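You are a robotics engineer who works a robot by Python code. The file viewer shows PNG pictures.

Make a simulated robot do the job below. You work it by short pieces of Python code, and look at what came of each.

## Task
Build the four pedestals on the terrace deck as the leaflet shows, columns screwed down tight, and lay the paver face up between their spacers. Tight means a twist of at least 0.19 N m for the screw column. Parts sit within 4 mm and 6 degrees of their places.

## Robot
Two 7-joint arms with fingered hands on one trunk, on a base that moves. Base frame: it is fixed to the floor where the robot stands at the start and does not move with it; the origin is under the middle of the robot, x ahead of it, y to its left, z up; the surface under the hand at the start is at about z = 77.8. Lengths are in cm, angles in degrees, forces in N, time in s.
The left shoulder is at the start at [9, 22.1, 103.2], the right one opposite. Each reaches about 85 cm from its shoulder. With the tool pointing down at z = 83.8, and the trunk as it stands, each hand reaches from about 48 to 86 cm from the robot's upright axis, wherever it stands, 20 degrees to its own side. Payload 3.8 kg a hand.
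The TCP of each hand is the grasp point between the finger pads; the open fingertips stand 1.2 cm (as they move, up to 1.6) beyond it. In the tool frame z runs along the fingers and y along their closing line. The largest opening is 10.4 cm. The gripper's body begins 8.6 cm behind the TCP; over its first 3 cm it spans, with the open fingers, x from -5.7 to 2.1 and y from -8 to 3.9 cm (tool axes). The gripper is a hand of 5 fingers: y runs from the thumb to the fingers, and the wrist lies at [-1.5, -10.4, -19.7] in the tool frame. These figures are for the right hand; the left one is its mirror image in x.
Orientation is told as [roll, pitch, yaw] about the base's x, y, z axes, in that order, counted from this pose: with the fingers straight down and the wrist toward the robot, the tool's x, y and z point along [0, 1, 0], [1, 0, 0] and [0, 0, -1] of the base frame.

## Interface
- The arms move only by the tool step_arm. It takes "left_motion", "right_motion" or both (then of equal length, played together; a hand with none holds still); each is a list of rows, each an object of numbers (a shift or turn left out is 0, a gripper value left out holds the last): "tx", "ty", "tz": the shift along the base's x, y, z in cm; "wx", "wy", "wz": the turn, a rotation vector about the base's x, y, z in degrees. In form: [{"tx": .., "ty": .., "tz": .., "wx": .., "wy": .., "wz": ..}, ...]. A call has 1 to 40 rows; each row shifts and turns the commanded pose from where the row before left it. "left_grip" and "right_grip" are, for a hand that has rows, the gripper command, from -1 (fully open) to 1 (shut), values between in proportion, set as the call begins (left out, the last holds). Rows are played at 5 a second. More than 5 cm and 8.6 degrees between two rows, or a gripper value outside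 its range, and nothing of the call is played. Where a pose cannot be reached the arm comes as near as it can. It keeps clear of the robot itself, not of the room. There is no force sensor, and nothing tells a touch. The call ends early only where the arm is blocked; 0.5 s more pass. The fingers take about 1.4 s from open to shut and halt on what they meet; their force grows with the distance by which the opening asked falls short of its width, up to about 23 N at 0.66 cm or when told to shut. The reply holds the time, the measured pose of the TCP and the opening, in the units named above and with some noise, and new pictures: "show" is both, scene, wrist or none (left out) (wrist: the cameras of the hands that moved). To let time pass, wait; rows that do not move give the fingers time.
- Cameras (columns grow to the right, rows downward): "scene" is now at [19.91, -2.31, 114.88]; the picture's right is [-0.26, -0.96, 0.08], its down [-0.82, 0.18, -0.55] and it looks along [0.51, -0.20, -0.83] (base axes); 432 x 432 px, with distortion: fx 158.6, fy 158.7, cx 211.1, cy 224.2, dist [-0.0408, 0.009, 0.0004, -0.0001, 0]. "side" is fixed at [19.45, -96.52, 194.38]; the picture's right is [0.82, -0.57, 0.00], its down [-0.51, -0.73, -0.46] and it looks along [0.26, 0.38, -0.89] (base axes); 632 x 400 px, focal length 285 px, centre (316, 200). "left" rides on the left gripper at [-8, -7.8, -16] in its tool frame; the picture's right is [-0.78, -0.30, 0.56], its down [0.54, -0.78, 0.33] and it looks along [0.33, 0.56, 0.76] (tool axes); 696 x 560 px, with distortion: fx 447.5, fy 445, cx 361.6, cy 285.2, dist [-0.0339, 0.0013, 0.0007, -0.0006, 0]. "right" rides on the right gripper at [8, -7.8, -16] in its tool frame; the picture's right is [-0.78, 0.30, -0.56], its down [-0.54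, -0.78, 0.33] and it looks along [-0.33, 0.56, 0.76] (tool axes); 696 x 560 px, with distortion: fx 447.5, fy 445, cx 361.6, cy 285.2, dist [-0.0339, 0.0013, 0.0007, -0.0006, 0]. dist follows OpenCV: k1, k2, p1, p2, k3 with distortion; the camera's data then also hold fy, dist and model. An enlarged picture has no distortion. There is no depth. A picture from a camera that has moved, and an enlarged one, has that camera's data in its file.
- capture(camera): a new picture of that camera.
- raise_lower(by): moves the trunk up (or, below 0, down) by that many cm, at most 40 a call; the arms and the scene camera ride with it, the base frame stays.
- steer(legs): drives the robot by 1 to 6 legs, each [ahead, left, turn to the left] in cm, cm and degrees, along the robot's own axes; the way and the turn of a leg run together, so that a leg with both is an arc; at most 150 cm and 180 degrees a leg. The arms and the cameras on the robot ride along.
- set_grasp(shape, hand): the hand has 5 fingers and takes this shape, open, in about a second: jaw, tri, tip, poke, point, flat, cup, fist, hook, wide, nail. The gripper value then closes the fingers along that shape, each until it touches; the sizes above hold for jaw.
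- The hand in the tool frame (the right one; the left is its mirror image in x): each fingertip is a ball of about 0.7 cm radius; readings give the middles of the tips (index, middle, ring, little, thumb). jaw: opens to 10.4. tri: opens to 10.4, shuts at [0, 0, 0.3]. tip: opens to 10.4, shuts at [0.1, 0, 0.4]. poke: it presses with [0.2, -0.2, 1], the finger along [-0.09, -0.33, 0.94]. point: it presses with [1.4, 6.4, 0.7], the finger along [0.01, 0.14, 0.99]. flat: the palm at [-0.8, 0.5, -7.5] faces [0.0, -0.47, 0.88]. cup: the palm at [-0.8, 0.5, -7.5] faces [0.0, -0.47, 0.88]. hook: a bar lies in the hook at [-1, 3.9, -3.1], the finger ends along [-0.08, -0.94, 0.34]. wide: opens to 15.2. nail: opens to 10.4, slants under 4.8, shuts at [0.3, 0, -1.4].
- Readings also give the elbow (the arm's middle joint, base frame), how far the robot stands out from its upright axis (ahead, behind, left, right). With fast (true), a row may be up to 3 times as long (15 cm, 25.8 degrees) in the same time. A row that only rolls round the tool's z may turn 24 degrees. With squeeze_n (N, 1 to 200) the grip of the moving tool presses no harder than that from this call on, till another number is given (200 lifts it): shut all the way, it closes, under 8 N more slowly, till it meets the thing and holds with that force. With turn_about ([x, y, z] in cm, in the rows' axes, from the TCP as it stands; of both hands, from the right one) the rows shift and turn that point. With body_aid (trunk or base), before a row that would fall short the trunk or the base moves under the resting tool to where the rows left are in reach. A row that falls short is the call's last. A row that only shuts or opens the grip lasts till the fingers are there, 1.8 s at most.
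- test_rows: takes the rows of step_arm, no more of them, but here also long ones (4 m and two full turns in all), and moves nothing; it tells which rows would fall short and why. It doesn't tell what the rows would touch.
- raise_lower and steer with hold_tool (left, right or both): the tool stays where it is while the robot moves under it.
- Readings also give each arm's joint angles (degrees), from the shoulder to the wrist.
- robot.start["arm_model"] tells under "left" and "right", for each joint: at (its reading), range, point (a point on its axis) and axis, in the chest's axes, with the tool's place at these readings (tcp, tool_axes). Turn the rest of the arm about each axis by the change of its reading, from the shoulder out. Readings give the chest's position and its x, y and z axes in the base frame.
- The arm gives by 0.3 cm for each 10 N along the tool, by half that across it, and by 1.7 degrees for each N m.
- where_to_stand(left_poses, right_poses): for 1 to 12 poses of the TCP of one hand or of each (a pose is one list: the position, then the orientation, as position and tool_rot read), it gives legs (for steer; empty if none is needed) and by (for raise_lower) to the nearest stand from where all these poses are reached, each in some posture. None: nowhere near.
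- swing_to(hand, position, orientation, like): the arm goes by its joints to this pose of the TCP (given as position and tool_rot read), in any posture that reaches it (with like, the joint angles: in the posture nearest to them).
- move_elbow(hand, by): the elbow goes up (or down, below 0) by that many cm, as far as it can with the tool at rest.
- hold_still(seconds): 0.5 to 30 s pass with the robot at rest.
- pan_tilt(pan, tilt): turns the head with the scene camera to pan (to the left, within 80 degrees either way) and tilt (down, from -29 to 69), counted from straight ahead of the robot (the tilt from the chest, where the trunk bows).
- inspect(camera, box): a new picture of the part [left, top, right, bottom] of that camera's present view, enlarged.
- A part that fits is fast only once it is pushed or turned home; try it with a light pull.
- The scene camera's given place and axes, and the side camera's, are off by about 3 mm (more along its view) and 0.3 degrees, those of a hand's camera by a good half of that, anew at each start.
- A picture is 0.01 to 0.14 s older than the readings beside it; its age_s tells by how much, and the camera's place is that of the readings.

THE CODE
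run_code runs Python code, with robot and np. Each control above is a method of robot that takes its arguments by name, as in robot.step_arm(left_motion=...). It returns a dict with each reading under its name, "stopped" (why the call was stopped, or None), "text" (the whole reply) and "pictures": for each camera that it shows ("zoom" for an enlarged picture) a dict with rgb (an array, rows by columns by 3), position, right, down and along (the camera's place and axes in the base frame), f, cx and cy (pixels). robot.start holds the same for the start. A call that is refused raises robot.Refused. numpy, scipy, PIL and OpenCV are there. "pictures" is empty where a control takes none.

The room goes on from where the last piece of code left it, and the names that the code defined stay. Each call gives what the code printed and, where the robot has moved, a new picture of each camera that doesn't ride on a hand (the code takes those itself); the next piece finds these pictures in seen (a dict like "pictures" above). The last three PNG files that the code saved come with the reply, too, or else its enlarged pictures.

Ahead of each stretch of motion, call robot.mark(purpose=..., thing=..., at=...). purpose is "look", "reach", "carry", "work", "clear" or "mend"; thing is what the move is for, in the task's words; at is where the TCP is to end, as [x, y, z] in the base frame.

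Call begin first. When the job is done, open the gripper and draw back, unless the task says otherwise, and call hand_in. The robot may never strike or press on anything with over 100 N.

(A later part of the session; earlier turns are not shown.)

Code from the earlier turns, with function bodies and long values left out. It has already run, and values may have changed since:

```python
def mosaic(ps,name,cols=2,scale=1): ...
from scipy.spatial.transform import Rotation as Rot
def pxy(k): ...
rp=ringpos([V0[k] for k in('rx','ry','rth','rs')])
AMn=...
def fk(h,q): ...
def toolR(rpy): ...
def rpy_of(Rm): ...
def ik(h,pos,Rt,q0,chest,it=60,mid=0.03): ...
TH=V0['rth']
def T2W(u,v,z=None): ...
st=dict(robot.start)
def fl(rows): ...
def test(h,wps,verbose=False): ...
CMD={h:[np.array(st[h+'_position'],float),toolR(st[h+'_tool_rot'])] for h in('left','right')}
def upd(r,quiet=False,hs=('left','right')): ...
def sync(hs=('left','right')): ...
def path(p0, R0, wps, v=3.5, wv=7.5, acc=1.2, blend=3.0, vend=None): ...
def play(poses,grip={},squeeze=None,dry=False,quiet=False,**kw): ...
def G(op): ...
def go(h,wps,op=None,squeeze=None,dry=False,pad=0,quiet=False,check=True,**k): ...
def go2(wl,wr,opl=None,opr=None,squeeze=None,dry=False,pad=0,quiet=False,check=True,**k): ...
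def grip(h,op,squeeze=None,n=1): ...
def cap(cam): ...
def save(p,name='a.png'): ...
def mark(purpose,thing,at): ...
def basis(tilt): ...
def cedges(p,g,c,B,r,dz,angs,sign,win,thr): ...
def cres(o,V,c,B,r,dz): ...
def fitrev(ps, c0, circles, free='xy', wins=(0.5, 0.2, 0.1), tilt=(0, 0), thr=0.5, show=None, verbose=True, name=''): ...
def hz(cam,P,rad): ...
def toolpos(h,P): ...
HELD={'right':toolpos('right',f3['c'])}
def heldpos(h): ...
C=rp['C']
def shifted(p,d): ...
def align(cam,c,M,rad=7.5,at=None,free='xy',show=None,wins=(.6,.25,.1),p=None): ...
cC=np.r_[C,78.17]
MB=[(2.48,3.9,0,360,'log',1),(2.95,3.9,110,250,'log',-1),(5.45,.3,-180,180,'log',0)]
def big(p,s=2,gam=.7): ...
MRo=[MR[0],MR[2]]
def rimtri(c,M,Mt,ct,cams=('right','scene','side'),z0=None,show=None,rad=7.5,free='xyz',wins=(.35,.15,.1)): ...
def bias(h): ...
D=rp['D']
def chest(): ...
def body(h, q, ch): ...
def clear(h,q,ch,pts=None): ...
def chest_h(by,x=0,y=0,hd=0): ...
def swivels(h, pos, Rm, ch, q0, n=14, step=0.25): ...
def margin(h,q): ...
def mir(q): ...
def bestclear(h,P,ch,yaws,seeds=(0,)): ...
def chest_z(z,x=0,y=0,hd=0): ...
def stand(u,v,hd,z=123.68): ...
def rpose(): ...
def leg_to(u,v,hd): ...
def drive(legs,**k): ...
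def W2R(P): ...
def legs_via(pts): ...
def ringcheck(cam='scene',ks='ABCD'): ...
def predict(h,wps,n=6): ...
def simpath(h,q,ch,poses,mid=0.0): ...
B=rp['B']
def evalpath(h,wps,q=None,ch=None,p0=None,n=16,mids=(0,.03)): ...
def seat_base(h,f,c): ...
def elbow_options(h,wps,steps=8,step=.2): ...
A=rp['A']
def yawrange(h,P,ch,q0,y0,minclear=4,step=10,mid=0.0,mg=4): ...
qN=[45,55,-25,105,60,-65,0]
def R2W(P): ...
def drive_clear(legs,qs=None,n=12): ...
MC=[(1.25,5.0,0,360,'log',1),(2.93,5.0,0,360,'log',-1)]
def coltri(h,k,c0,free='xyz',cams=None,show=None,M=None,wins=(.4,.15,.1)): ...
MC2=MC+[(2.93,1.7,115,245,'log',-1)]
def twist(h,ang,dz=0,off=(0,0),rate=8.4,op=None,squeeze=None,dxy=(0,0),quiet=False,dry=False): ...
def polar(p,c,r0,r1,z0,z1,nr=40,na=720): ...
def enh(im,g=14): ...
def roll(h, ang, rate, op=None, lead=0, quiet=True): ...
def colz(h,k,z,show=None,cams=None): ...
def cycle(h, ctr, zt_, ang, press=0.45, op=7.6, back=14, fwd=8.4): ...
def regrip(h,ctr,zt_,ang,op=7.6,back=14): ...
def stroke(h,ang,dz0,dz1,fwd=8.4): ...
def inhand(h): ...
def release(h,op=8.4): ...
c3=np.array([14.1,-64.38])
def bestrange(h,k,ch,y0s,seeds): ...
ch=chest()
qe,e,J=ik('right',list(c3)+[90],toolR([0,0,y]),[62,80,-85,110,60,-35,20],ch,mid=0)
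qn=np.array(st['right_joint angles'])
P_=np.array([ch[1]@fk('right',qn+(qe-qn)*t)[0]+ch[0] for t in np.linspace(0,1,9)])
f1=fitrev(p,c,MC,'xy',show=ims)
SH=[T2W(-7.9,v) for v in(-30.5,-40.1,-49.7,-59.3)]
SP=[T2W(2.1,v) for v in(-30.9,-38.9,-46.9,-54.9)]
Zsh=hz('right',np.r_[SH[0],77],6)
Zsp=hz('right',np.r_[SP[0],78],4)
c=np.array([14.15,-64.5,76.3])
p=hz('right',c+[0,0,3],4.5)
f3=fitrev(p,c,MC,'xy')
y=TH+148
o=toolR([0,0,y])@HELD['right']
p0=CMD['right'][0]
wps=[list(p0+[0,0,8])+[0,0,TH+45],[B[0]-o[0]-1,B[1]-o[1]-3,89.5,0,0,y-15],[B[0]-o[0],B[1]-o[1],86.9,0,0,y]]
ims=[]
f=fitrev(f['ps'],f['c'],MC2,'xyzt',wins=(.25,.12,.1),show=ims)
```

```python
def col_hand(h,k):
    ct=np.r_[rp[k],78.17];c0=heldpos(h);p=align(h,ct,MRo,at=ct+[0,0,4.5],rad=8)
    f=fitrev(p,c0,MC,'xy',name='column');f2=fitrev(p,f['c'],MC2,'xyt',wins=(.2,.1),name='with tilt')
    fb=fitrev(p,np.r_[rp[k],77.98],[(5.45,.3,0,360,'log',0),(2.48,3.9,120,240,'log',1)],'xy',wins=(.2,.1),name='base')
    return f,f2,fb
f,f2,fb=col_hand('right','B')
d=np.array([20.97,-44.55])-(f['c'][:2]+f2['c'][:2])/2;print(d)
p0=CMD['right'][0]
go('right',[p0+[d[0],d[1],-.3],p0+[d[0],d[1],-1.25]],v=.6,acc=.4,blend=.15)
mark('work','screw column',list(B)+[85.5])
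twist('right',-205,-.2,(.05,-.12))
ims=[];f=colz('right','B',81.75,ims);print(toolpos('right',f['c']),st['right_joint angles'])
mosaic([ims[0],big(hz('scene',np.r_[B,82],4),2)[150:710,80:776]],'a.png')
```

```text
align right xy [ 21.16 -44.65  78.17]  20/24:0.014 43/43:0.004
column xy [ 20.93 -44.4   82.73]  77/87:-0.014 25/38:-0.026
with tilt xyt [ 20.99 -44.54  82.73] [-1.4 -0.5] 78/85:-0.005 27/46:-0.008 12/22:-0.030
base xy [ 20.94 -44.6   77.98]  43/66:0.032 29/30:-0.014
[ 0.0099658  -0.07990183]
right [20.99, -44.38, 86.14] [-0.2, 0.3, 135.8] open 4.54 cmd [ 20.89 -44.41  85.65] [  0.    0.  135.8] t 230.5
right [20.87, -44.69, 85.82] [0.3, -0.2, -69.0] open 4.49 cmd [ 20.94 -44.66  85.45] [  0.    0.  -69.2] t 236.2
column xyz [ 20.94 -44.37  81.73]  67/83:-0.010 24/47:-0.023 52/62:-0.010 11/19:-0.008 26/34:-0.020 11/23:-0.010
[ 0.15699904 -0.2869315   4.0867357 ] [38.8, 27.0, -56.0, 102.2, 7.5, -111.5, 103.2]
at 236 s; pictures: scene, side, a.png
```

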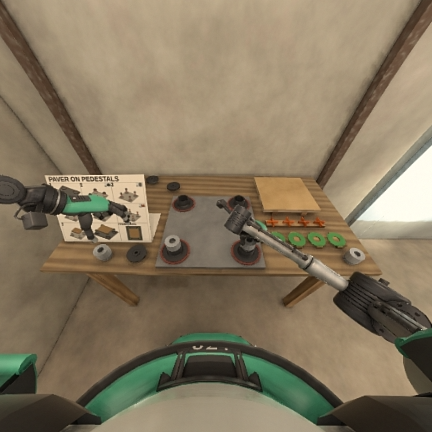

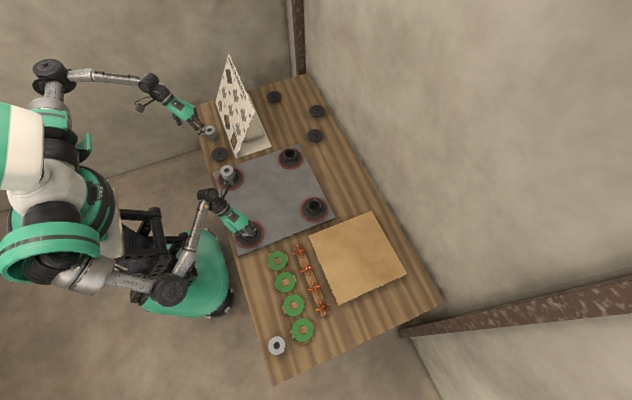

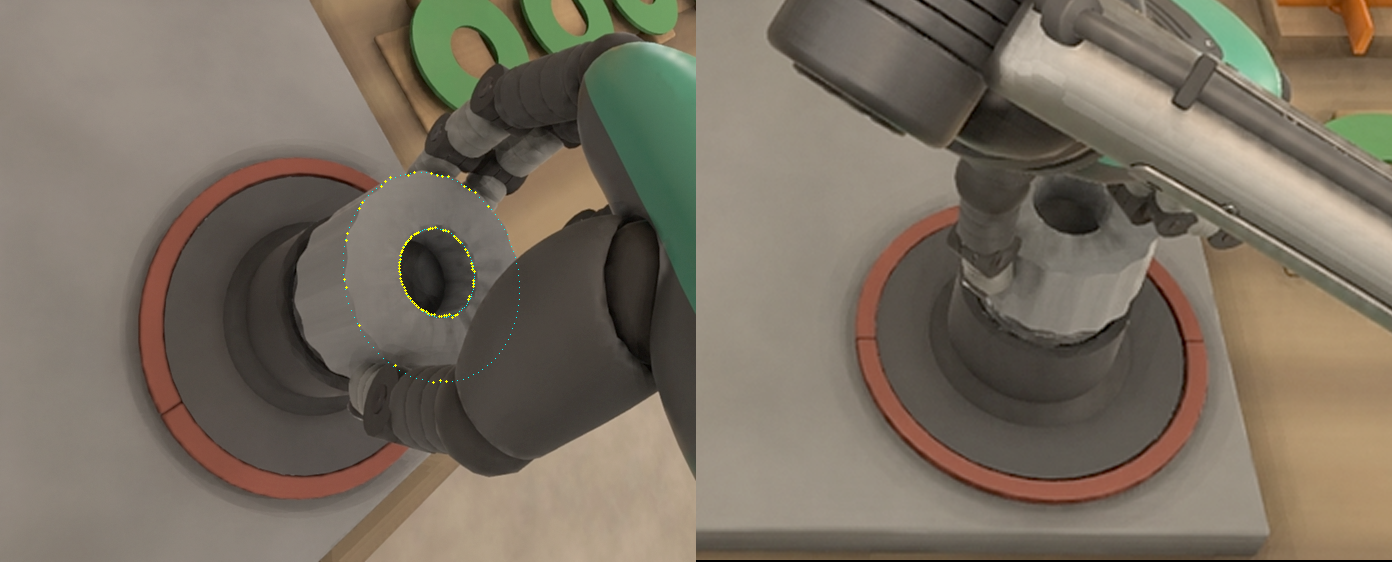

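```python
def screw_on(h,k,ctr,z,ang,zend=80.40):
    zs=z
    while z-zend>ang/900-.07:
        regrip(h,ctr,z+4.1,ang);stroke(h,ang,.3,ang/900)
        z-=ang/900
        f=colz(h,k,z)
        if abs(f['c'][2]-z)>.2: print('height off the plan');return f
    regrip(h,ctr,z+4.1,ang);stroke(h,ang,.6,.25)
    ims=[];f=colz(h,k,zend,ims);mosaic([ims[0],big(hz(h,np.r_[rp[k],82],3.5),1)],'a.png');print(st[h+'_joint angles']);return f
print(test('right',[list(CMD['right'][0])+[0,0,TH-57+k] for k in(70,140,215,140,70,0)]))
f=screw_on('right','B',np.array([20.92,-44.47]),81.73,215)
```

```text
every row is in reach
right [21.05, -44.64, 85.55] [0.4, -0.2, -69.4] open 4.55 cmd [ 20.92 -44.47  85.29] [  0.    0.  -69.2] t 249.2
   press 0.26 lag -0.2 [[0.89, 3.09, 0.35], [-0.84, 2.98, 0.4], [-0.01, -3.52, 0.29]]
column xyz [ 20.9  -44.38  81.52]  67/82:-0.005 26/47:-0.014 50/63:-0.008 24/29:-0.017 24/35:-0.013 21/29:-0.002
right [21.0, -44.57, 85.35] [0.3, -0.2, -69.2] open 4.48 cmd [ 20.92 -44.47  85.05] [  0.    0.  -69.2] t 262.3
   press 0.3 lag -0.0 [[0.95, 3.11, 0.4], [-0.87, 3.11, 0.46], [0.03, -3.35, 0.28]]
column xyz [ 20.95 -44.32  81.28]  57/79:-0.001 31/47:-0.009 49/58:-0.006 20/30:-0.006 19/30:-0.042 18/28:-0.004
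right [20.94, -44.56, 85.04] [0.5, -0.2, -69.3] open 4.59 cmd [ 20.92 -44.47  84.81] [  0.    0.  -69.2] t 275.0
   press 0.23 lag -0.1 [[0.78, 3.06, 0.42], [-0.94, 3.09, 0.36], [-0.1, -3.37, 0.3]]
column xyz [ 20.87 -44.41  81.03]  53/79:-0.014 28/49:-0.015 53/62:-0.009 25/35:-0.010 21/34:-0.041 16/25:0.008
right [20.97, -44.6, 84.78] [0.3, -0.1, -69.6] open 4.54 cmd [ 20.92 -44.47  84.57] [  0.    0.  -69.2] t 289.0
   press 0.21 lag -0.4 [[0.91, 2.98, 0.34], [-0.96, 3.24, 0.36], [-0.03, -3.34, 0.3]]
column xyz [ 20.87 -44.43  80.75]  65/80:-0.004 26/42:-0.024 49/62:-0.008 14/28:-0.019 30/39:-0.028 15/23:0.011
right [20.97, -44.52, 84.44] [0.1, 0.0, -69.8] open 4.53 cmd [ 20.92 -44.47  84.34] [  0.    0.  -69.2] t 302.5
   press 0.1 lag -0.6 [[0.93, 3.11, 0.43], [-0.93, 3.15, 0.36], [-0.03, -3.38, 0.31]]
column xyz [ 20.93 -44.38  80.54]  52/81:0.012 27/45:-0.021 39/51:-0.002 12/21:-0.015 23/29:-0.016 7/18:-0.019
right [20.98, -44.55, 84.04] [0.3, -0.1, -69.4] open 4.53 cmd [ 20.92 -44.47  83.79] [  0.    0.  -69.2] t 316.5
   press 0.25 lag -0.2 [[0.89, 3.05, 0.43], [-0.84, 3.17, 0.39], [-0.13, -3.3, 0.28]]
column xyz [ 20.91 -44.36  80.37]  59/84:0.014 24/42:-0.012 45/51:-0.002 10/24:-0.049 28/37:-0.005 16/22:0.012
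[42.6, 28.6, -62.4, 100.1, 12.1, -109.1, 108.6]
at 316 s; pictures: scene, side, a.png
```

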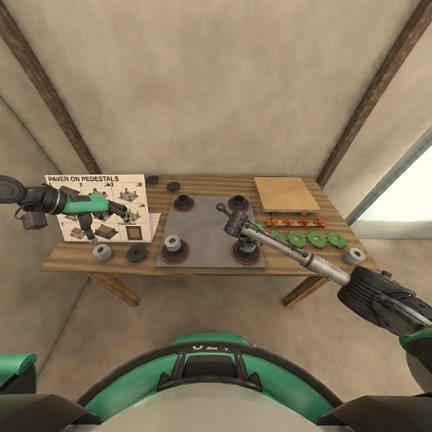

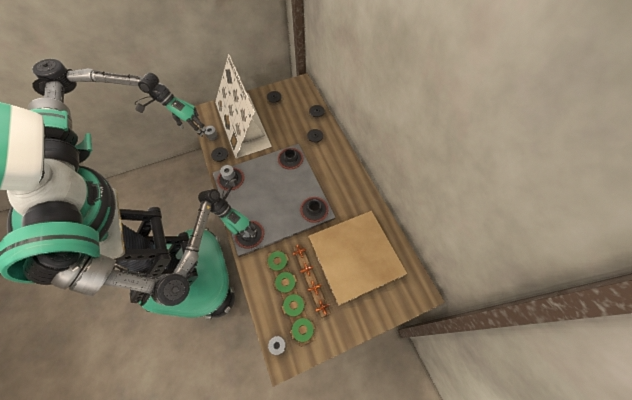

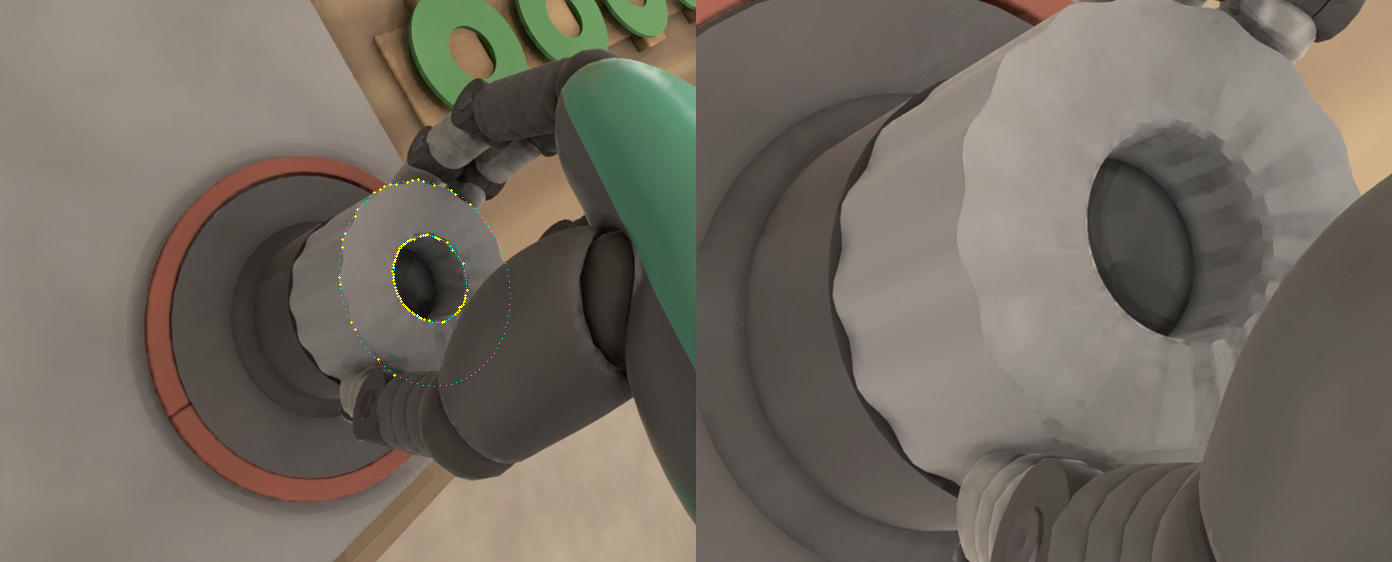

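```python
def lagof(h): return round((st[h+'_tool_rot'][2]-rpy_of(CMD[h][1])[2]+180)%360-180,2)
def tighten(h,k,ctr,ang=75,press=.85):
    regrip(h,ctr,84.5,ang);l0=lagof(h);b0=st[h+'_position'][2]-CMD[h][0][2];print('before: lag',l0,'z bias',round(b0,2))
    a=inhand(h);stroke(h,ang,press,.1);b=inhand(h);mosaic([a,b],'a.png');f=colz(h,k,80.38)
    print('twist give',round(lagof(h)-l0,2),'press give',round(st[h+'_position'][2]-CMD[h][0][2]-b0,2))
tighten('right','B',np.array([20.92,-44.47]))
mark('clear','screw column',list(B)+[92])
release('right')
```

```text
before: lag -0.9 z bias 0.02
right [21.06, -44.34, 84.27] [0.4, -0.4, -69.4] open 4.69 cmd [ 20.92 -44.47  83.55] [  0.    0.  -69.2] t 324.3
   press 0.72 lag -0.2 [[0.8, 3.1, 0.4], [-0.88, 3.16, 0.3], [-0.11, -3.29, 0.23]]
column xyz [ 20.86 -44.41  80.39]  67/79:-0.008 22/39:-0.004 51/57:0.000 9/24:-0.041 29/40:-0.012 8/21:0.029
twist give 0.7 press give 0.7
right [20.99, -44.43, 84.21] [-0.1, -0.1, -69.8] open 8.41 cmd [ 20.92 -44.47  84.27] [  0.    0.  -69.2] t 325.5
   wrist sprang back by 0.4
at 325 s; pictures: scene, side, a.png
```

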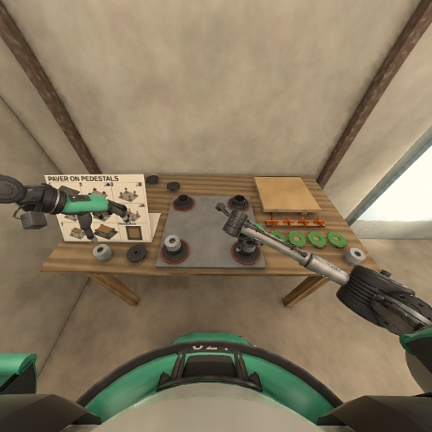

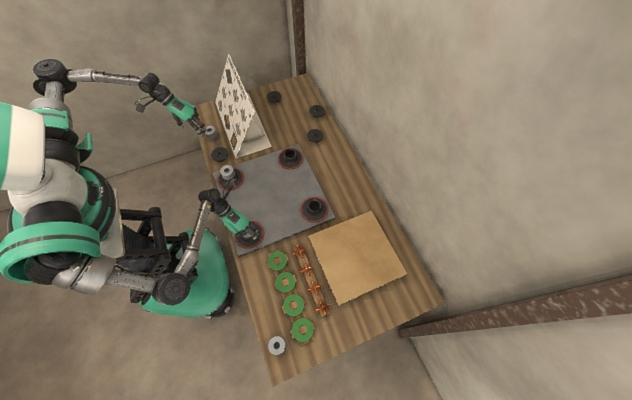

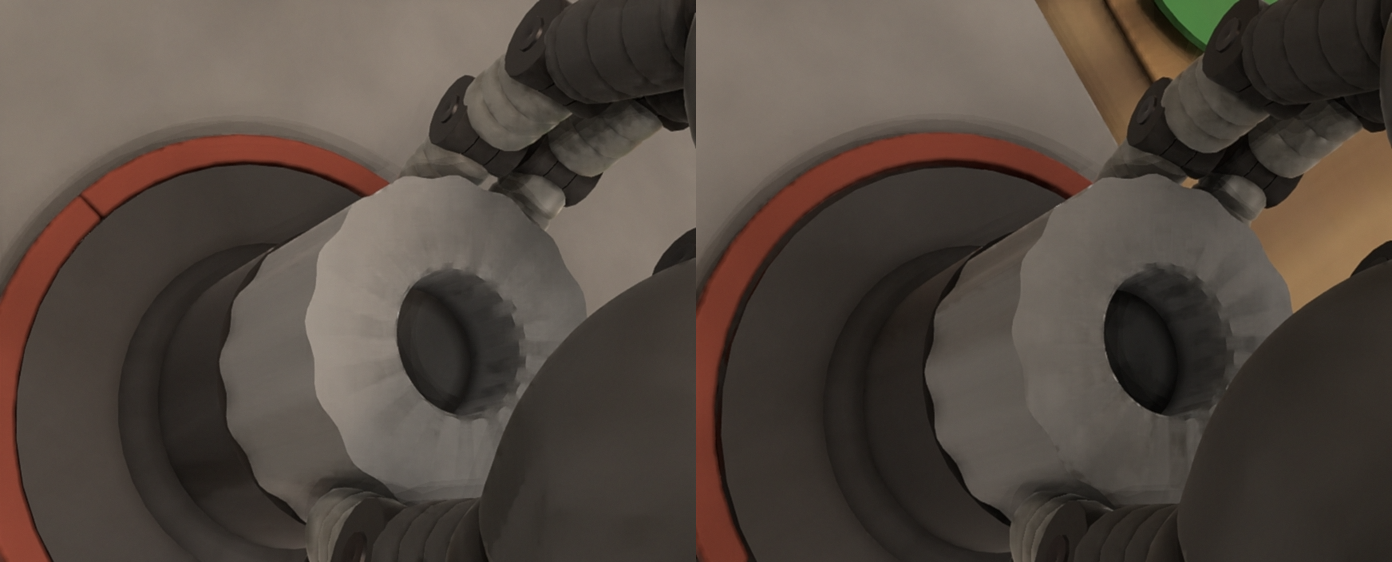

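```python
def tighten(h,k,ctr,ang=45,press=1.2,opened=False,zt_=84.45):
    if opened:
        p0,R0_=CMD[h];n=int(np.ceil(ang/8))+1
        play({h:[(p0+(np.r_[ctr,zt_]-p0)*t,Rot.from_euler('z',ang*t,degrees=True).as_matrix()@R0_) for t in (1-np.cos(np.linspace(0,np.pi,n+3)[1:]))/2*.35+np.linspace(0,1,n+3)[1:]*.65]},{h:G(7.6)},quiet=True)
        play({h:[tuple(CMD[h])]},{h:1.0},check=False,quiet=True)
    else: regrip(h,ctr,zt_,ang)
    l0=lagof(h);b0=st[h+'_position'][2]-CMD[h][0][2];print('gripped: lag',l0,'z bias',round(b0,2),st[h+'_tool_rot'])
    go(h,[CMD[h][0]-[0,0,press]],v=.6,quiet=True);l1=lagof(h);print('pressed: lag',l1,'give',round(st[h+'_position'][2]-CMD[h][0][2]-b0,2),st[h+'_tool_rot'],st[h+'_position'])
    a=inhand(h);stroke(h,ang,0,.1,fwd=6);b=inhand(h);mosaic([a,b],'a.png')
    print('twist give',round(lagof(h)-l1,2),'press give',round(st[h+'_position'][2]-CMD[h][0][2]-b0,2));return a,b
mark('work','screw column',list(B)+[84])
a_,b_=tighten('right','B',np.array([20.92,-44.47]),opened=True)
f=colz('right','B',80.38)
```

```text
gripped: lag -0.6 z bias -0.16 [-0.3, 0.2, -24.8]
pressed: lag -0.8 give 1.04 [0.0, -0.3, -25.0] [20.8, -44.59, 84.13]
right [21.41, -44.26, 83.92] [0.6, -0.4, -68.4] open 4.49 cmd [ 20.92 -44.47  83.15] [  0.    0.  -69.2] t 332.6
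   press 0.77 lag 0.8 [[1.14, 2.88, 0.25], [-0.61, 3.51, 0.28], [-1.38, -3.01, -0.11]]
twist give 1.6 press give 0.93
column xyz [ 20.86 -44.54  80.37]  58/73:-0.020 19/37:-0.012 49/56:0.004 13/25:-0.038 34/47:-0.008 11/13:0.018
at 333 s; pictures: scene, side, a.png
```

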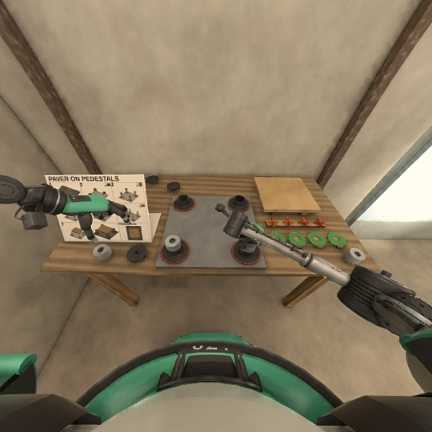

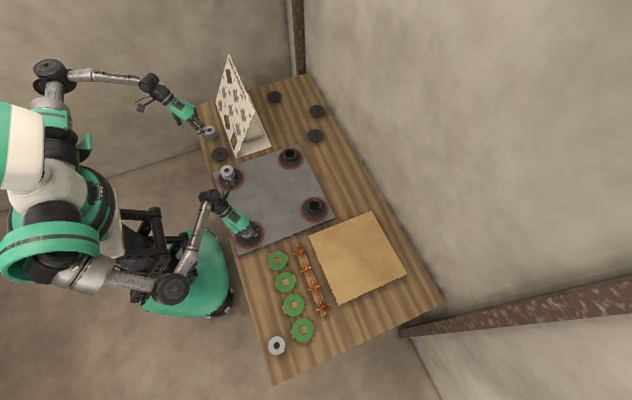

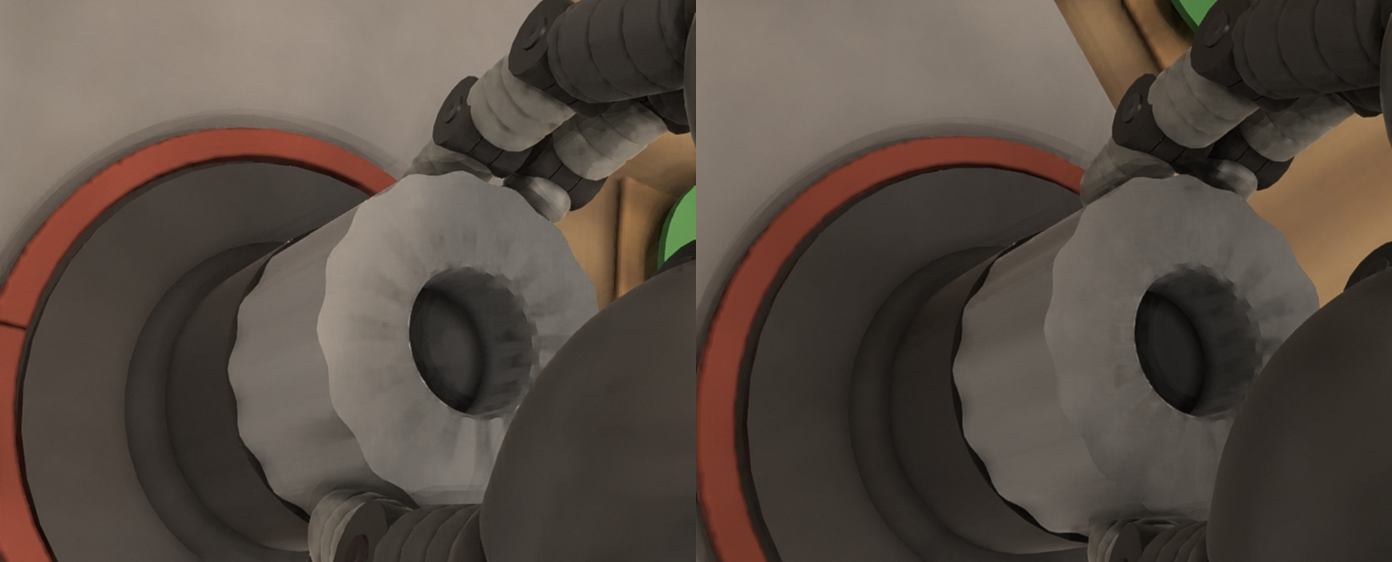

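```python
mark('clear','screw column',list(B)+[92])
release('right');sync(('right',))
c4=np.array([8.46,-88.1]);p0=CMD['right'][0]
mark('reach','screw column',list(c4)+[80.5])
y=TH-10
wps=[p0+[0,0,6],[c4[0]+1,c4[1]+2,89,0,0,y],list(c4)+[85.3,0,0,y]]
print(evalpath('right',wps))
go('right',wps,blend=5,v=4)
print(st['right_joint angles'])
ims=[];c=np.r_[c4,76.3];p=hz('right',c+[0,0,3],4.5)
f1=fitrev(p,c,MC,'xy',show=ims);f2=fitrev(p,f1['c'],MC,'xyz')
f=colz('right','B',80.4,cams=('scene','side'));fitrev(f['ps'],f['c'],MC2,'xyzt')
mosaic(ims+[big(hz('scene',np.r_[B,82],4),2)[150:710,80:776]],'a.png')
```

```text
right [20.83, -44.48, 83.77] [0.0, 0.0, -69.8] open 8.52 cmd [ 20.92 -44.47  83.92] [  0.    0.  -69.2] t 333.9
   wrist sprang back by 1.4
[((32.1, 'cam'), 'at', [21.0, -44.0, 87.0], 'err', np.float64(0.0), 'end elbow', [-27.0, -72.0, 121.0], (76.6, 'upper'), 'marg', 0), ((32.1, 'cam'), 'at', [21.0, -44.0, 87.0], 'err', np.float64(0.0), 'end elbow', [-27.0, -72.0, 121.0], (76.6, 'upper'), 'marg', 0)]
right [8.48, -88.21, 85.32] [-0.1, -0.1, -22.3] open 8.37 cmd [  8.46 -88.1   85.3 ] [  0.    0.  -22.2] t 337.7
[23.9, 89.2, -50.8, 79.5, 96.5, -22.9, -2.0]
 xy [  8.59 -88.1   76.3 ]  72/80:-0.008 55/83:-0.021
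 xyz [  8.62 -88.17  76.14]  74/80:-0.000 56/87:0.002
column xyz [ 20.84 -44.49  80.31]  89/89:-0.001 64/74:-0.018 88/88:-0.011 68/76:-0.014
 xyzt [ 20.83 -44.51  80.31] [-0.2  0.2] 90/90:-0.002 67/77:-0.020 26/31:-0.025 88/88:-0.009 69/79:-0.012 23/30:-0.038
at 338 s; pictures: scene, side, a.png
```

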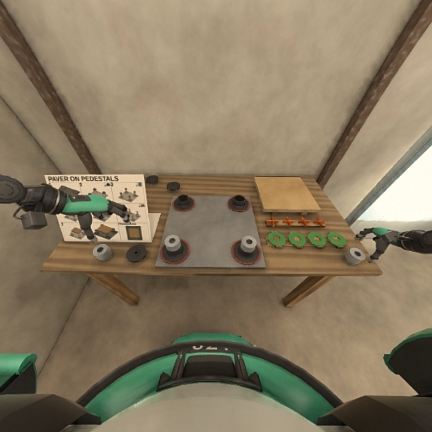

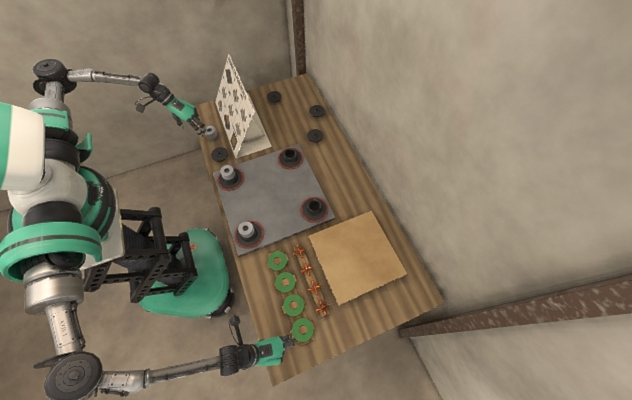

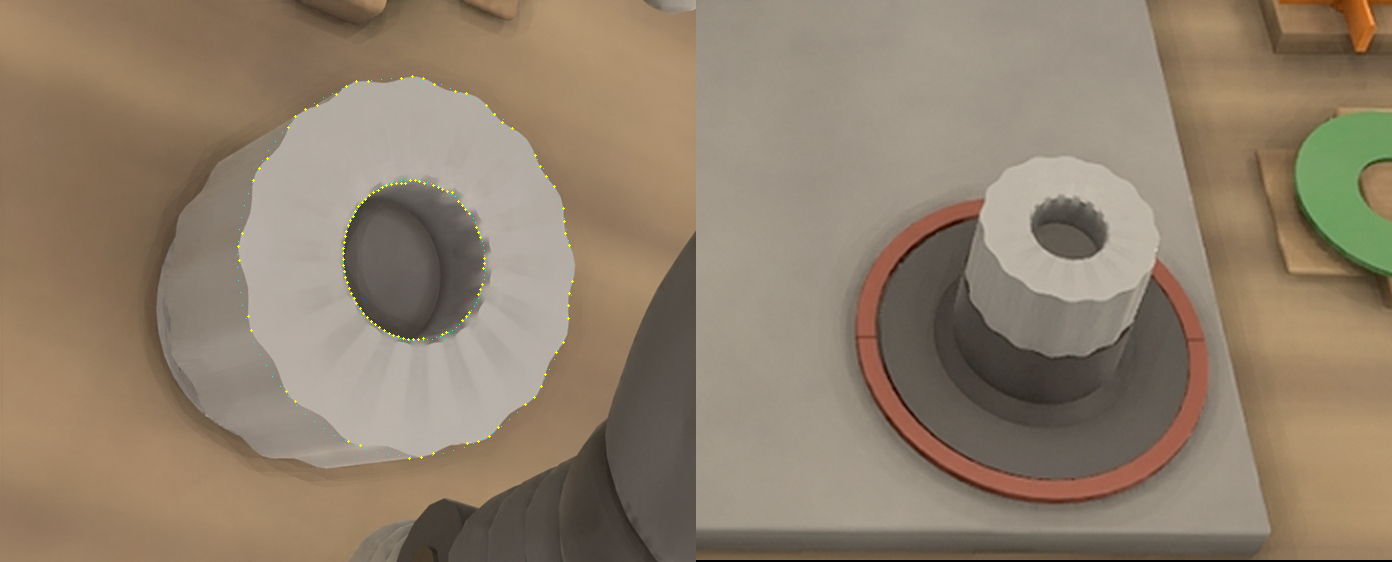

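```python
c=np.array([8.52,-88.1,76.3])
go('right',[np.r_[c[:2],80.45]],v=3)
grip('right',0,squeeze=200)
p=hz('right',c+[0,0,3],4.5);f3=fitrev(p,c,MC,'xy');HELD['right']=toolpos('right',f3['c']);print(HELD)
def sweep(h,P,ch,q,y0,mg=5,fast=24,minclear=4):
    out=[];Q={}
    for sg in(-1,1):
        qq=q.copy();y=y0;why=''
        for k in range(24):
            q2,e,J=ik(h,P,toolR([0,0,TH+y+sg*10]),qq,ch,mid=0,it=30);lo,hi=AMn[h]['rng'].T
            if e>.1 or q2[3]<25: why='reach';break
            if margin(h,q2)<mg: why='j%d'%(np.argmin(np.minimum(q2-lo,hi-q2))+1);break
            if abs(q2-qq).max()>fast: why='fast';break
            if clear(h,q2,ch)[0]<minclear: why='leaf';break
            qq=q2;y+=sg*10
        out.append((y,why));Q[sg]=qq
    return out,Q
def follow(h,q,ch,wps,n=14):
    p,Rm,_,_=fk(h,q);o=simpath(h,q,ch,path(ch[1]@p+ch[0],ch[1]@Rm,wps,blend=6)[0](n))
    return o[-1][0],round(max(x[1] for x in o),1),min(x[3] for x in o),round(min(margin(h,x[0]) for x in o))
p0=CMD['right'][0];qn=np.array(st['right_joint angles'])
carry=[p0+[0,0,9],list(R2W([42,-42,95]))+[0,0,TH+20]]
qc,e,cl,mg=follow('right',qn,chest(),carry);print(qc.round(),e,mg)
for u,v,hd in[(-47,12,55),(-47,5,45),(-47,0,35),(-47,-5,25),(-47,10,40),(-47,18,50),(-47,5,55)]:
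    ch=stand(u,v,hd)
    q1,e,cl,mg=follow('right',qc,ch,[list(C)+[90,0,0,TH+50],list(C)+[85,0,0,TH+50]]);rC,Q=sweep('right',list(C)+[85],ch,q1,50)
    q2,e2,cl2,mg2=follow('right',Q[-1],ch,[list(C)+[93,0,0,TH+rC[0][0]],list(T2W(-8,12))+[95,0,0,TH+70],pxy('c1')+[90,0,0,TH+90],pxy('c1')+[80.4,0,0,TH+90]],24)
    q3,e3,cl3,mg3=follow('right',q2,ch,[pxy('c1')+[91,0,0,TH+90],list(T2W(-8,14))+[93,0,0,TH+90],list(D)+[91,0,0,TH+90],list(D)+[85,0,0,TH+90]],20);rD,_=sweep('right',list(D)+[85],ch,q3,90)
    print(u,v,hd,'C',e,rC,q1.round(),'| c1',e2,cl2,mg2,'| D',e3,cl3,rD)
```

```text
right [8.64, -88.24, 80.53] [-0.1, 0.0, -22.3] open 8.37 cmd [  8.52 -88.1   80.45] [  0.    0.  -22.2] t 339.9
right [8.61, -88.24, 80.52] [-0.2, 0.0, -22.3] open 4.63 cmd [  8.52 -88.1   80.45] [  0.    0.  -22.2] t 342.0
 tips [[0.81, 3.17, 0.39], [-0.89, 3.33, 0.33], [-2.45, -0.7, -6.09], [-3.62, -0.84, -6.67], [0.12, -3.23, 0.31]]
 xy [  8.76 -88.21  76.3 ]  71/82:-0.006 33/51:-0.020
{'right': array([0.09508059, 0.12597302, 4.21969381]), 'left': array([ 0.0678198 , -0.33569976,  4.32170517])}
[ 28. 103. -47. 112. 101. -29. -11.] 0.0 32
-47 12 55 C 0.0 [(20, 'j5'), (130, 'j3')] [  84.  128. -121.   88.  148.  -31.  -78.] | c1 17.3 (3.2, 'hand') 0 | D 4.0 (4.1, 'hand') [(60, 'j5'), (180, 'j6')]
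-47 5 45 C 0.0 [(40, 'fast'), (180, 'j7')] [  60.  109. -100.   96.  146.  -18.  -64.] | c1 33.5 (5.5, 'hand') 0 | D 14.1 (5.1, 'hand') [(90, 'j5'), (90, 'reach')]
-47 0 35 C 0.0 [(50, 'fast'), (170, 'j6')] [ 25.  92. -54.  95. 107. -21. -25.] | c1 0.0 (5.5, 'hand') 10 | D 0.0 (5.0, 'hand') [(20, 'leaf'), (120, 'reach')]
-47 -5 25 C 0.0 [(-70, 'j6'), (130, 'reach')] [ 32.  64. -43.  89.  75. -43. -13.] | c1 11.7 (-1.1, 'hand') 1 | D 1.1 (-0.3, 'hand') [(20, 'leaf'), (90, 'reach')]
-47 10 40 C 0.0 [(30, 'fast'), (170, 'j7')] [ 56. 105. -96.  89. 152. -24. -73.] | c1 31.2 (5.8, 'hand') 0 | D 12.0 (5.1, 'hand') [(90, 'reach'), (90, 'reach')]
-47 18 50 C 0.0 [(30, 'j5'), (100, 'reach')] [  84.  122. -122.   78.  155.  -38.  -87.] | c1 10.0 (3.1, 'hand') 0 | D 3.4 (4.7, 'hand') [(50, 'j5'), (180, 'j6')]
-47 5 55 C 0.0 [(20, 'j5'), (180, 'j7')] [  77.  124. -117.   97.  143.  -21.  -67.] | c1 26.0 (5.2, 'hand') 0 | D 5.8 (5.2, 'hand') [(50, 'j2'), (90, 'j1')]
at 342 s; pictures: scene, side, 777_zoom.png
```

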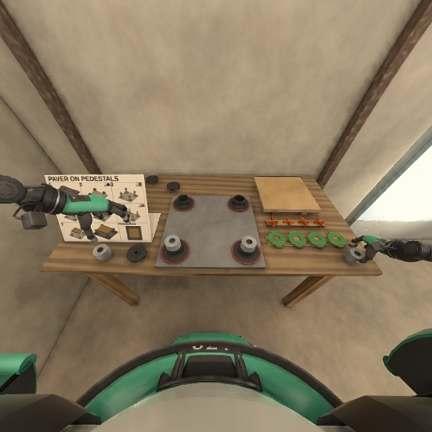

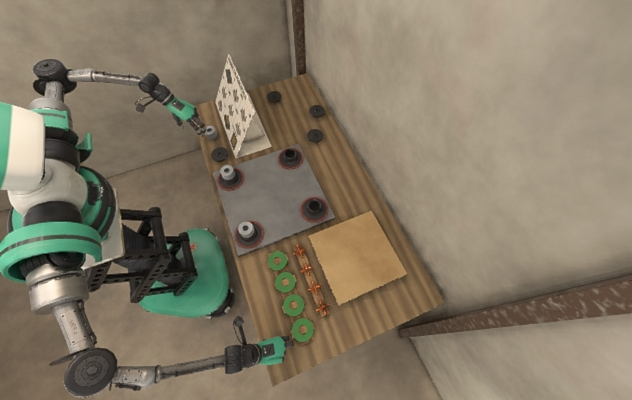

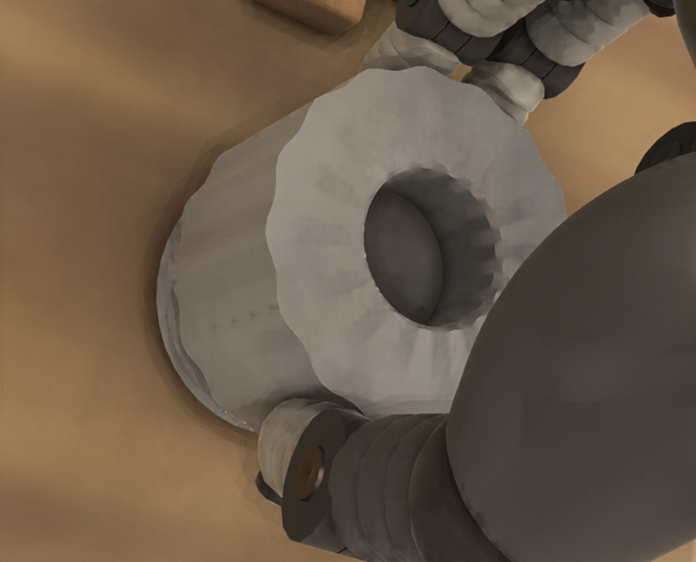

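```python
for z in(116,123.7):
  for u,v,hd in[(-47,-8,20),(-47,-12,15),(-47,-3,28),(-47,5,30),(-47,12,35),(-47,18,40),(-47,25,45),(-47,15,48),(-47,25,35)]:
    ch=stand(u,v,hd,z);o=[]
    for k,y0 in(('C',50),('D',90)):
        q1,e,cl,mg=follow('right',qc,ch,[list(rp[k])+[92,0,0,TH+y0],list(rp[k])+[85,0,0,TH+y0]])
        if e>.1: o.append((k,None));continue
        r_,Q=sweep('right',list(rp[k])+[85],ch,q1,y0);o.append((k,r_[1][0]-r_[0][0],r_))
    q2,e2,cl2,mg2=follow('right',qc,ch,[list(T2W(-12,15))+[95,0,0,TH+70],pxy('c1')+[90,0,0,TH+90],pxy('c1')+[80.4,0,0,TH+90]],24)
    print(z,u,v,hd,o,'c1',e2,cl2,mg2)
```

```text
116 -47 -8 20 [('C', 180, [(-40, 'j6'), (140, 'j6')]), ('D', 70, [(20, 'leaf'), (90, 'reach')])] c1 14.9 (-3.5, 'hand') 6
116 -47 -12 15 [('C', 170, [(-40, 'j6'), (130, 'reach')]), ('D', None)] c1 22.1 (-3.9, 'hand') 4
116 -47 -3 28 [('C', 190, [(-50, 'j6'), (140, 'j6')]), ('D', 100, [(20, 'leaf'), (120, 'reach')])] c1 0.0 (5.5, 'hand') 1
116 -47 5 30 [('C', 100, [(40, 'fast'), (140, 'j6')]), ('D', 130, [(20, 'leaf'), (150, 'reach')])] c1 1.2 (5.5, 'hand') 1
116 -47 12 35 [('C', 160, [(0, 'j2'), (160, 'j6')]), ('D', 130, [(20, 'leaf'), (150, 'j6')])] c1 5.5 (4.6, 'hand') 0
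116 -47 18 40 [('C', 150, [(10, 'j5'), (160, 'j7')]), ('D', 100, [(60, 'fast'), (160, 'j6')])] c1 7.2 (3.2, 'hand') 0
116 -47 25 45 [('C', 90, [(10, 'j5'), (100, 'j5')]), ('D', 150, [(20, 'reach'), (170, 'j6')])] c1 8.7 (0.6, 'hand') 0
116 -47 15 48 [('C', 160, [(10, 'j5'), (170, 'j7')]), ('D', 110, [(60, 'fast'), (170, 'j6')])] c1 7.7 (2.7, 'hand') 0
116 -47 25 35 [('C', 100, [(0, 'j5'), (100, 'reach')]), ('D', 100, [(50, 'fast'), (150, 'j6')])] c1 7.4 (2.5, 'hand') 0
123.7 -47 -8 20 [('C', 190, [(-70, 'j6'), (120, 'reach')]), ('D', None)] c1 14.2 (-0.3, 'hand') 3
123.7 -47 -12 15 [('C', 180, [(-80, 'reach'), (100, 'reach')]), ('D', None)] c1 21.1 (-1.6, 'hand') 2
123.7 -47 -3 28 [('C', 210, [(-70, 'j6'), (140, 'reach')]), ('D', 70, [(20, 'leaf'), (90, 'reach')])] c1 3.3 (4.3, 'hand') 2
123.7 -47 5 30 [('C', 90, [(50, 'fast'), (140, 'reach')]), ('D', 100, [(20, 'leaf'), (120, 'reach')])] c1 0.0 (5.5, 'hand') 5
123.7 -47 12 35 [('C', 100, [(40, 'fast'), (140, 'reach')]), ('D', 120, [(20, 'leaf'), (140, 'reach')])] c1 2.7 (5.5, 'hand') 1
123.7 -47 18 40 [('C', 0, [(50, 'j5'), (50, 'j5')]), ('D', 120, [(60, 'fast'), (180, 'j6')])] c1 4.1 (5.2, 'hand') 1
123.7 -47 25 45 [('C', 0, [(50, 'j5'), (50, 'j5')]), ('D', 140, [(60, 'fast'), (200, 'j7')])] c1 6.7 (-0.4, 'hand') 0
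123.7 -47 15 48 [('C', 90, [(20, 'j5'), (110, 'j5')]), ('D', 130, [(70, 'fast'), (200, 'j6')])] c1 4.8 (3.5, 'hand') 0
123.7 -47 25 35 [('C', 0, [(50, 'j5'), (50, 'j5')]), ('D', 110, [(60, 'fast'), (170, 'j6')])] c1 10.6 (5.2, 'hand') 0
at 342 s; pictures: none, as the robot has not moved
```

```python
def swivel_from(h,q,ch,dz):
    p,Rm,P,A=fk(h,q);pw=ch[1]@p+ch[0];Rw=ch[1]@Rm;z0=(ch[1]@P[3])[2];qq=q.copy()
    for k in range(60):
        p,R_,P,A=fk(h,qq);z=(ch[1]@P[3])[2]
        if (z-z0-dz)*np.sign(dz)>=0: break
        Jm=np.r_[np.cross(A,p-P).T,A.T*20];nv=np.linalg.svd(Jm)[2][-1]
        dzz=(ch[1]@fk(h,qq+nv*.5)[2][3])[2]-z
        qq,e,J=ik(h,pw,Rw,qq+np.degrees(nv*.06*np.sign(dzz*dz)),ch,mid=0,it=10)
    return qq
ql=np.array(st['left_joint angles'])
ql1,e,cl,mg=follow('left',ql,chest(),[pxy('c1')+[88,0,0,TH-10],pxy('c1')+[80.4],pxy('c1')+[92],list(R2W([44,24,97]))+[0,0,TH+10]],24);print(ql1.round(),e,cl,mg)
for u,v,hd in[(-47,-15,-40),(-47,-22,-35),(-47,-25,-50),(-47,-15,-55),(-47,-5,-50),(-47,-20,-65),(-47,-30,-40)]:
    ch=stand(u,v,hd)
    q1,e,cl,mg=follow('left',ql1,ch,[list(T2W(5,5))+[95,0,0,TH+30],list(D)+[92,0,0,TH+50],list(D)+[85,0,0,TH+50]])
    print('left',u,v,hd,e,cl,q1.round(),[(dz,sweep('left',list(D)+[85],ch,swivel_from('left',q1,ch,dz) if dz else q1,50)[0]) for dz in(0,-6,5)])
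for u,v,hd in[(-47,10,45),(-47,15,45),(-47,18,52),(-47,12,52)]:
    ch=stand(u,v,hd)
    for yc in(60,90):
        q2,e2,cl2,mg2=follow('right',np.array([39,27,-56,102,8,-111,103.]),ch,[list(T2W(-8,12))+[97,0,0,TH+50],pxy('c1')+[92,0,0,TH+yc],pxy('c1')+[80.4,0,0,TH+yc]],24)
        q1,e,cl,mg=follow('right',q2,ch,[pxy('c1')+[91,0,0,TH+yc],list(T2W(-8,14))+[94,0,0,TH+90],list(D)+[92,0,0,TH+110],list(D)+[85,0,0,TH+110]],20)
        print('right',u,v,hd,yc,'c1',e2,cl2,mg2,q2.round(),'D',e,[(dz,sweep('right',list(D)+[85],ch,swivel_from('right',q1,ch,dz) if dz else q1,110)[0]) for dz in(0,-6)])
```

```text
[  91.   74. -100.  131.   45.  -69.   77.] 0.0 (4.0, 'hand') 13
left -47 -15 -40 0.0 (9.7, 'hand') [  86.  102. -116.  103.   42.  -66.  113.] [(0, [(0, 'leaf'), (140, 'j7')]), (-6, [(0, 'leaf'), (50, 'j3')]), (5, [(0, 'leaf'), (140, 'j7')])]
left -47 -22 -35 0.0 (9.7, 'hand') [  87.  101. -116.   97.   44.  -60.  105.] [(0, [(0, 'fast'), (160, 'reach')]), (-6, [(0, 'leaf'), (50, 'j3')]), (5, [(0, 'leaf'), (140, 'j6')])]
left -47 -25 -50 4.3 (9.6, 'hand') [  63.  120. -111.   97.   47.  -42.  112.] [(0, [(0, 'leaf'), (160, 'reach')]), (-6, [(0, 'leaf'), (130, 'j3')]), (5, [(0, 'leaf'), (160, 'reach')])]
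left -47 -15 -55 3.1 (9.7, 'hand') [  85.  126. -119.  108.   40.  -61.  112.] [(0, [(0, 'leaf'), (140, 'j7')]), (-6, [(0, 'leaf'), (130, 'j3')]), (5, [(0, 'leaf'), (140, 'j7')])]
left -47 -5 -50 0.0 (9.7, 'hand') [  85.  105. -116.  111.   42.  -74.  124.] [(0, [(0, 'leaf'), (120, 'j7')]), (-6, [(0, 'leaf'), (50, 'j3')]), (5, [(0, 'leaf'), (120, 'j7')])]
left -47 -20 -65 6.6 (9.6, 'hand') [  12.  120. -103.  102.   26.  -20.  172.] [(0, [(50, 'j7'), (50, 'j7')]), (-6, [(50, 'j7'), (50, 'j7')]), (5, [(50, 'j7'), (160, 'j5')])]
left -47 -30 -40 0.3 (9.6, 'hand') [  92.  114. -121.   90.   46.  -50.   93.] [(0, [(10, 'fast'), (140, 'reach')]), (-6, [(10, 'fast'), (80, 'j3')]), (5, [(0, 'leaf'), (140, 'reach')])]
right -47 10 45 60 c1 5.3 (-3.9, 'hand') 3 [  92.   10. -129.   94.   36.  -49.  104.] D 0.0 [(0, [(100, 'j3'), (180, 'reach')]), (-6, [(70, 'fast'), (180, 'reach')])]
right -47 10 45 90 c1 5.2 (-3.9, 'hand') 2 [  93.   16. -130.   92.   39.  -25.   72.] D 0.0 [(0, [(100, 'j3'), (180, 'reach')]), (-6, [(70, 'fast'), (180, 'reach')])]
right -47 15 45 60 c1 8.0 (-3.6, 'hand') 0 [  94.   17. -132.  105.   29.  -52.  109.] D 1.2 [(0, [(110, 'j3'), (190, 'j7')]), (-6, [(70, 'fast'), (200, 'j7')])]
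right -47 15 45 90 c1 7.7 (-3.6, 'hand') 0 [  93.   25. -130.  103.   30.  -29.   76.] D 0.6 [(0, [(110, 'j3'), (190, 'j7')]), (-6, [(70, 'fast'), (200, 'j7')])]
right -47 18 52 60 c1 8.8 (-2.7, 'hand') 0 [  96.   27. -137.  116.   23.  -57.  117.] D 3.2 [(0, [(110, 'j3'), (110, 'j3')]), (-6, [(110, 'j3'), (110, 'j3')])]
right -47 18 52 90 c1 8.5 (-2.7, 'hand') 0 [  93.   39. -132.  114.   20.  -34.   82.] D 3.3 [(0, [(110, 'j3'), (110, 'j3')]), (-6, [(110, 'j3'), (110, 'j3')])]
right -47 12 52 60 c1 8.8 (-2.1, 'hand') 0 [  96.   19. -134.  104.   31.  -53.  113.] D 1.6 [(0, [(110, 'j3'), (110, 'j3')]), (-6, [(70, 'fast'), (180, 'j6')])]
right -47 12 52 90 c1 8.7 (-2.1, 'hand') 0 [  93.   29. -131.  103.   29.  -30.   80.] D 0.8 [(0, [(110, 'j3'), (110, 'j3')]), (-6, [(70, 'fast'), (180, 'j6')])]
at 342 s; pictures: none, as the robot has not moved
```

```python
mark('carry','screw column',list(C)+[86])
p0=CMD['right'][0];hd=28
carry=[list(p0+[0,0,8])+[0,0,TH-5],list(R2W([48,-38,93]))+[0,0,TH+30]]
qc,e,cl,mg=follow('right',np.array(st['right_joint angles']),chest(),carry);print(qc.round(),e,mg)
ch=stand(-47,-3,hd);q1,e,cl,mg=follow('right',qc,ch,[list(C)+[85,0,0,TH+60]]);print(q1.round(),sweep('right',list(C)+[85],ch,q1,60)[0])
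go('right',carry,blend=6,v=4,acc=.9)
lg=[leg_to(-47,-3,hd)];print(lg,drive_clear(lg))
r=drive(lg)
r=upd(robot.pan_tilt(pan=-28,tilt=45),quiet=True)
ch=chest();q1,e,cl,mg=follow('right',np.array(st['right_joint angles']),ch,[list(C)+[85,0,0,TH+60]]);print(q1.round(),sweep('right',list(C)+[85],ch,q1,60)[0])
for y1,y0 in((140,-65),(145,-70),(135,-60)):
    print(y1,y0,test('right',[list(C)+[87,0,0,TH+y1]]+[list(C)+[z,0,0,TH+y] for z,y in((86,y1-70),(86,y1-140),(85.5,y0),(85,y1-140),(85,y1-70),(83.5,y1),(83.5,y1-70),(83.5,y1-140),(83.2,y0))]))
fb=rimtri(np.r_[C,77.98],MB[:2],MRo,cC,cams=('right','scene'),free='xy')
```

```text
[ 33.  81. -41. 100.  92. -45. -19.] 0.0 44
[ 30.  71. -43.  86.  94. -41. -34.] [(-70, 'j6'), (140, 'reach')]
right [17.65, -67.24, 93.11] [0.0, 0.2, 17.5] open 4.59 cmd [ 17.55 -67.3   93.  ] [ 0.   0.  17.8] t 345.0
[[14.1, -6.0, 27.5]] (((18.4, 'hand'), 'left', [-60.0, -2.0, 5.0]), [[-61.0, -1.0, 3.0], [-57.0, -2.0, 10.0], [-53.0, -3.0, 17.0], [-50.0, -3.0, 23.0]])
robot [-7.63, -25.64, 16.4] T [-47.1  -2.8] 28.6 chest [-8.61, -25.89, 123.35] t 347.2
  left [22.69, 14.1, 100.74] [-0.1, -0.3, -28.4] [94.1, 94.3, -95.3, 123.1, 99.7, -50.5, -20.5]
  right [49.09, -48.82, 93.1] [0.0, 0.2, 46.1] [35.7, 81.5, -43.6, 100.5, 92.0, -44.8, -18.7]
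[ 32.  73. -46.  87.  96. -41. -34.] [(-70, 'j6'), (140, 'reach')]
140 -65 every row is in reach
145 -70 every row is in reach
135 -60 every row is in reach
align right xy [ 50.73 -50.97  78.17]  15/15:0.022 43/43:0.004
align scene xy [ 50.69 -50.98  78.17]  29/31:0.009 43/43:0.003
JOINT xy [ 50.76 -50.86  77.98]  37/50:0.028 24/28:0.005 72/74:0.003 26/31:-0.022
at 349 s; pictures: scene, side, 787_zoom.png, 789_zoom.png
```

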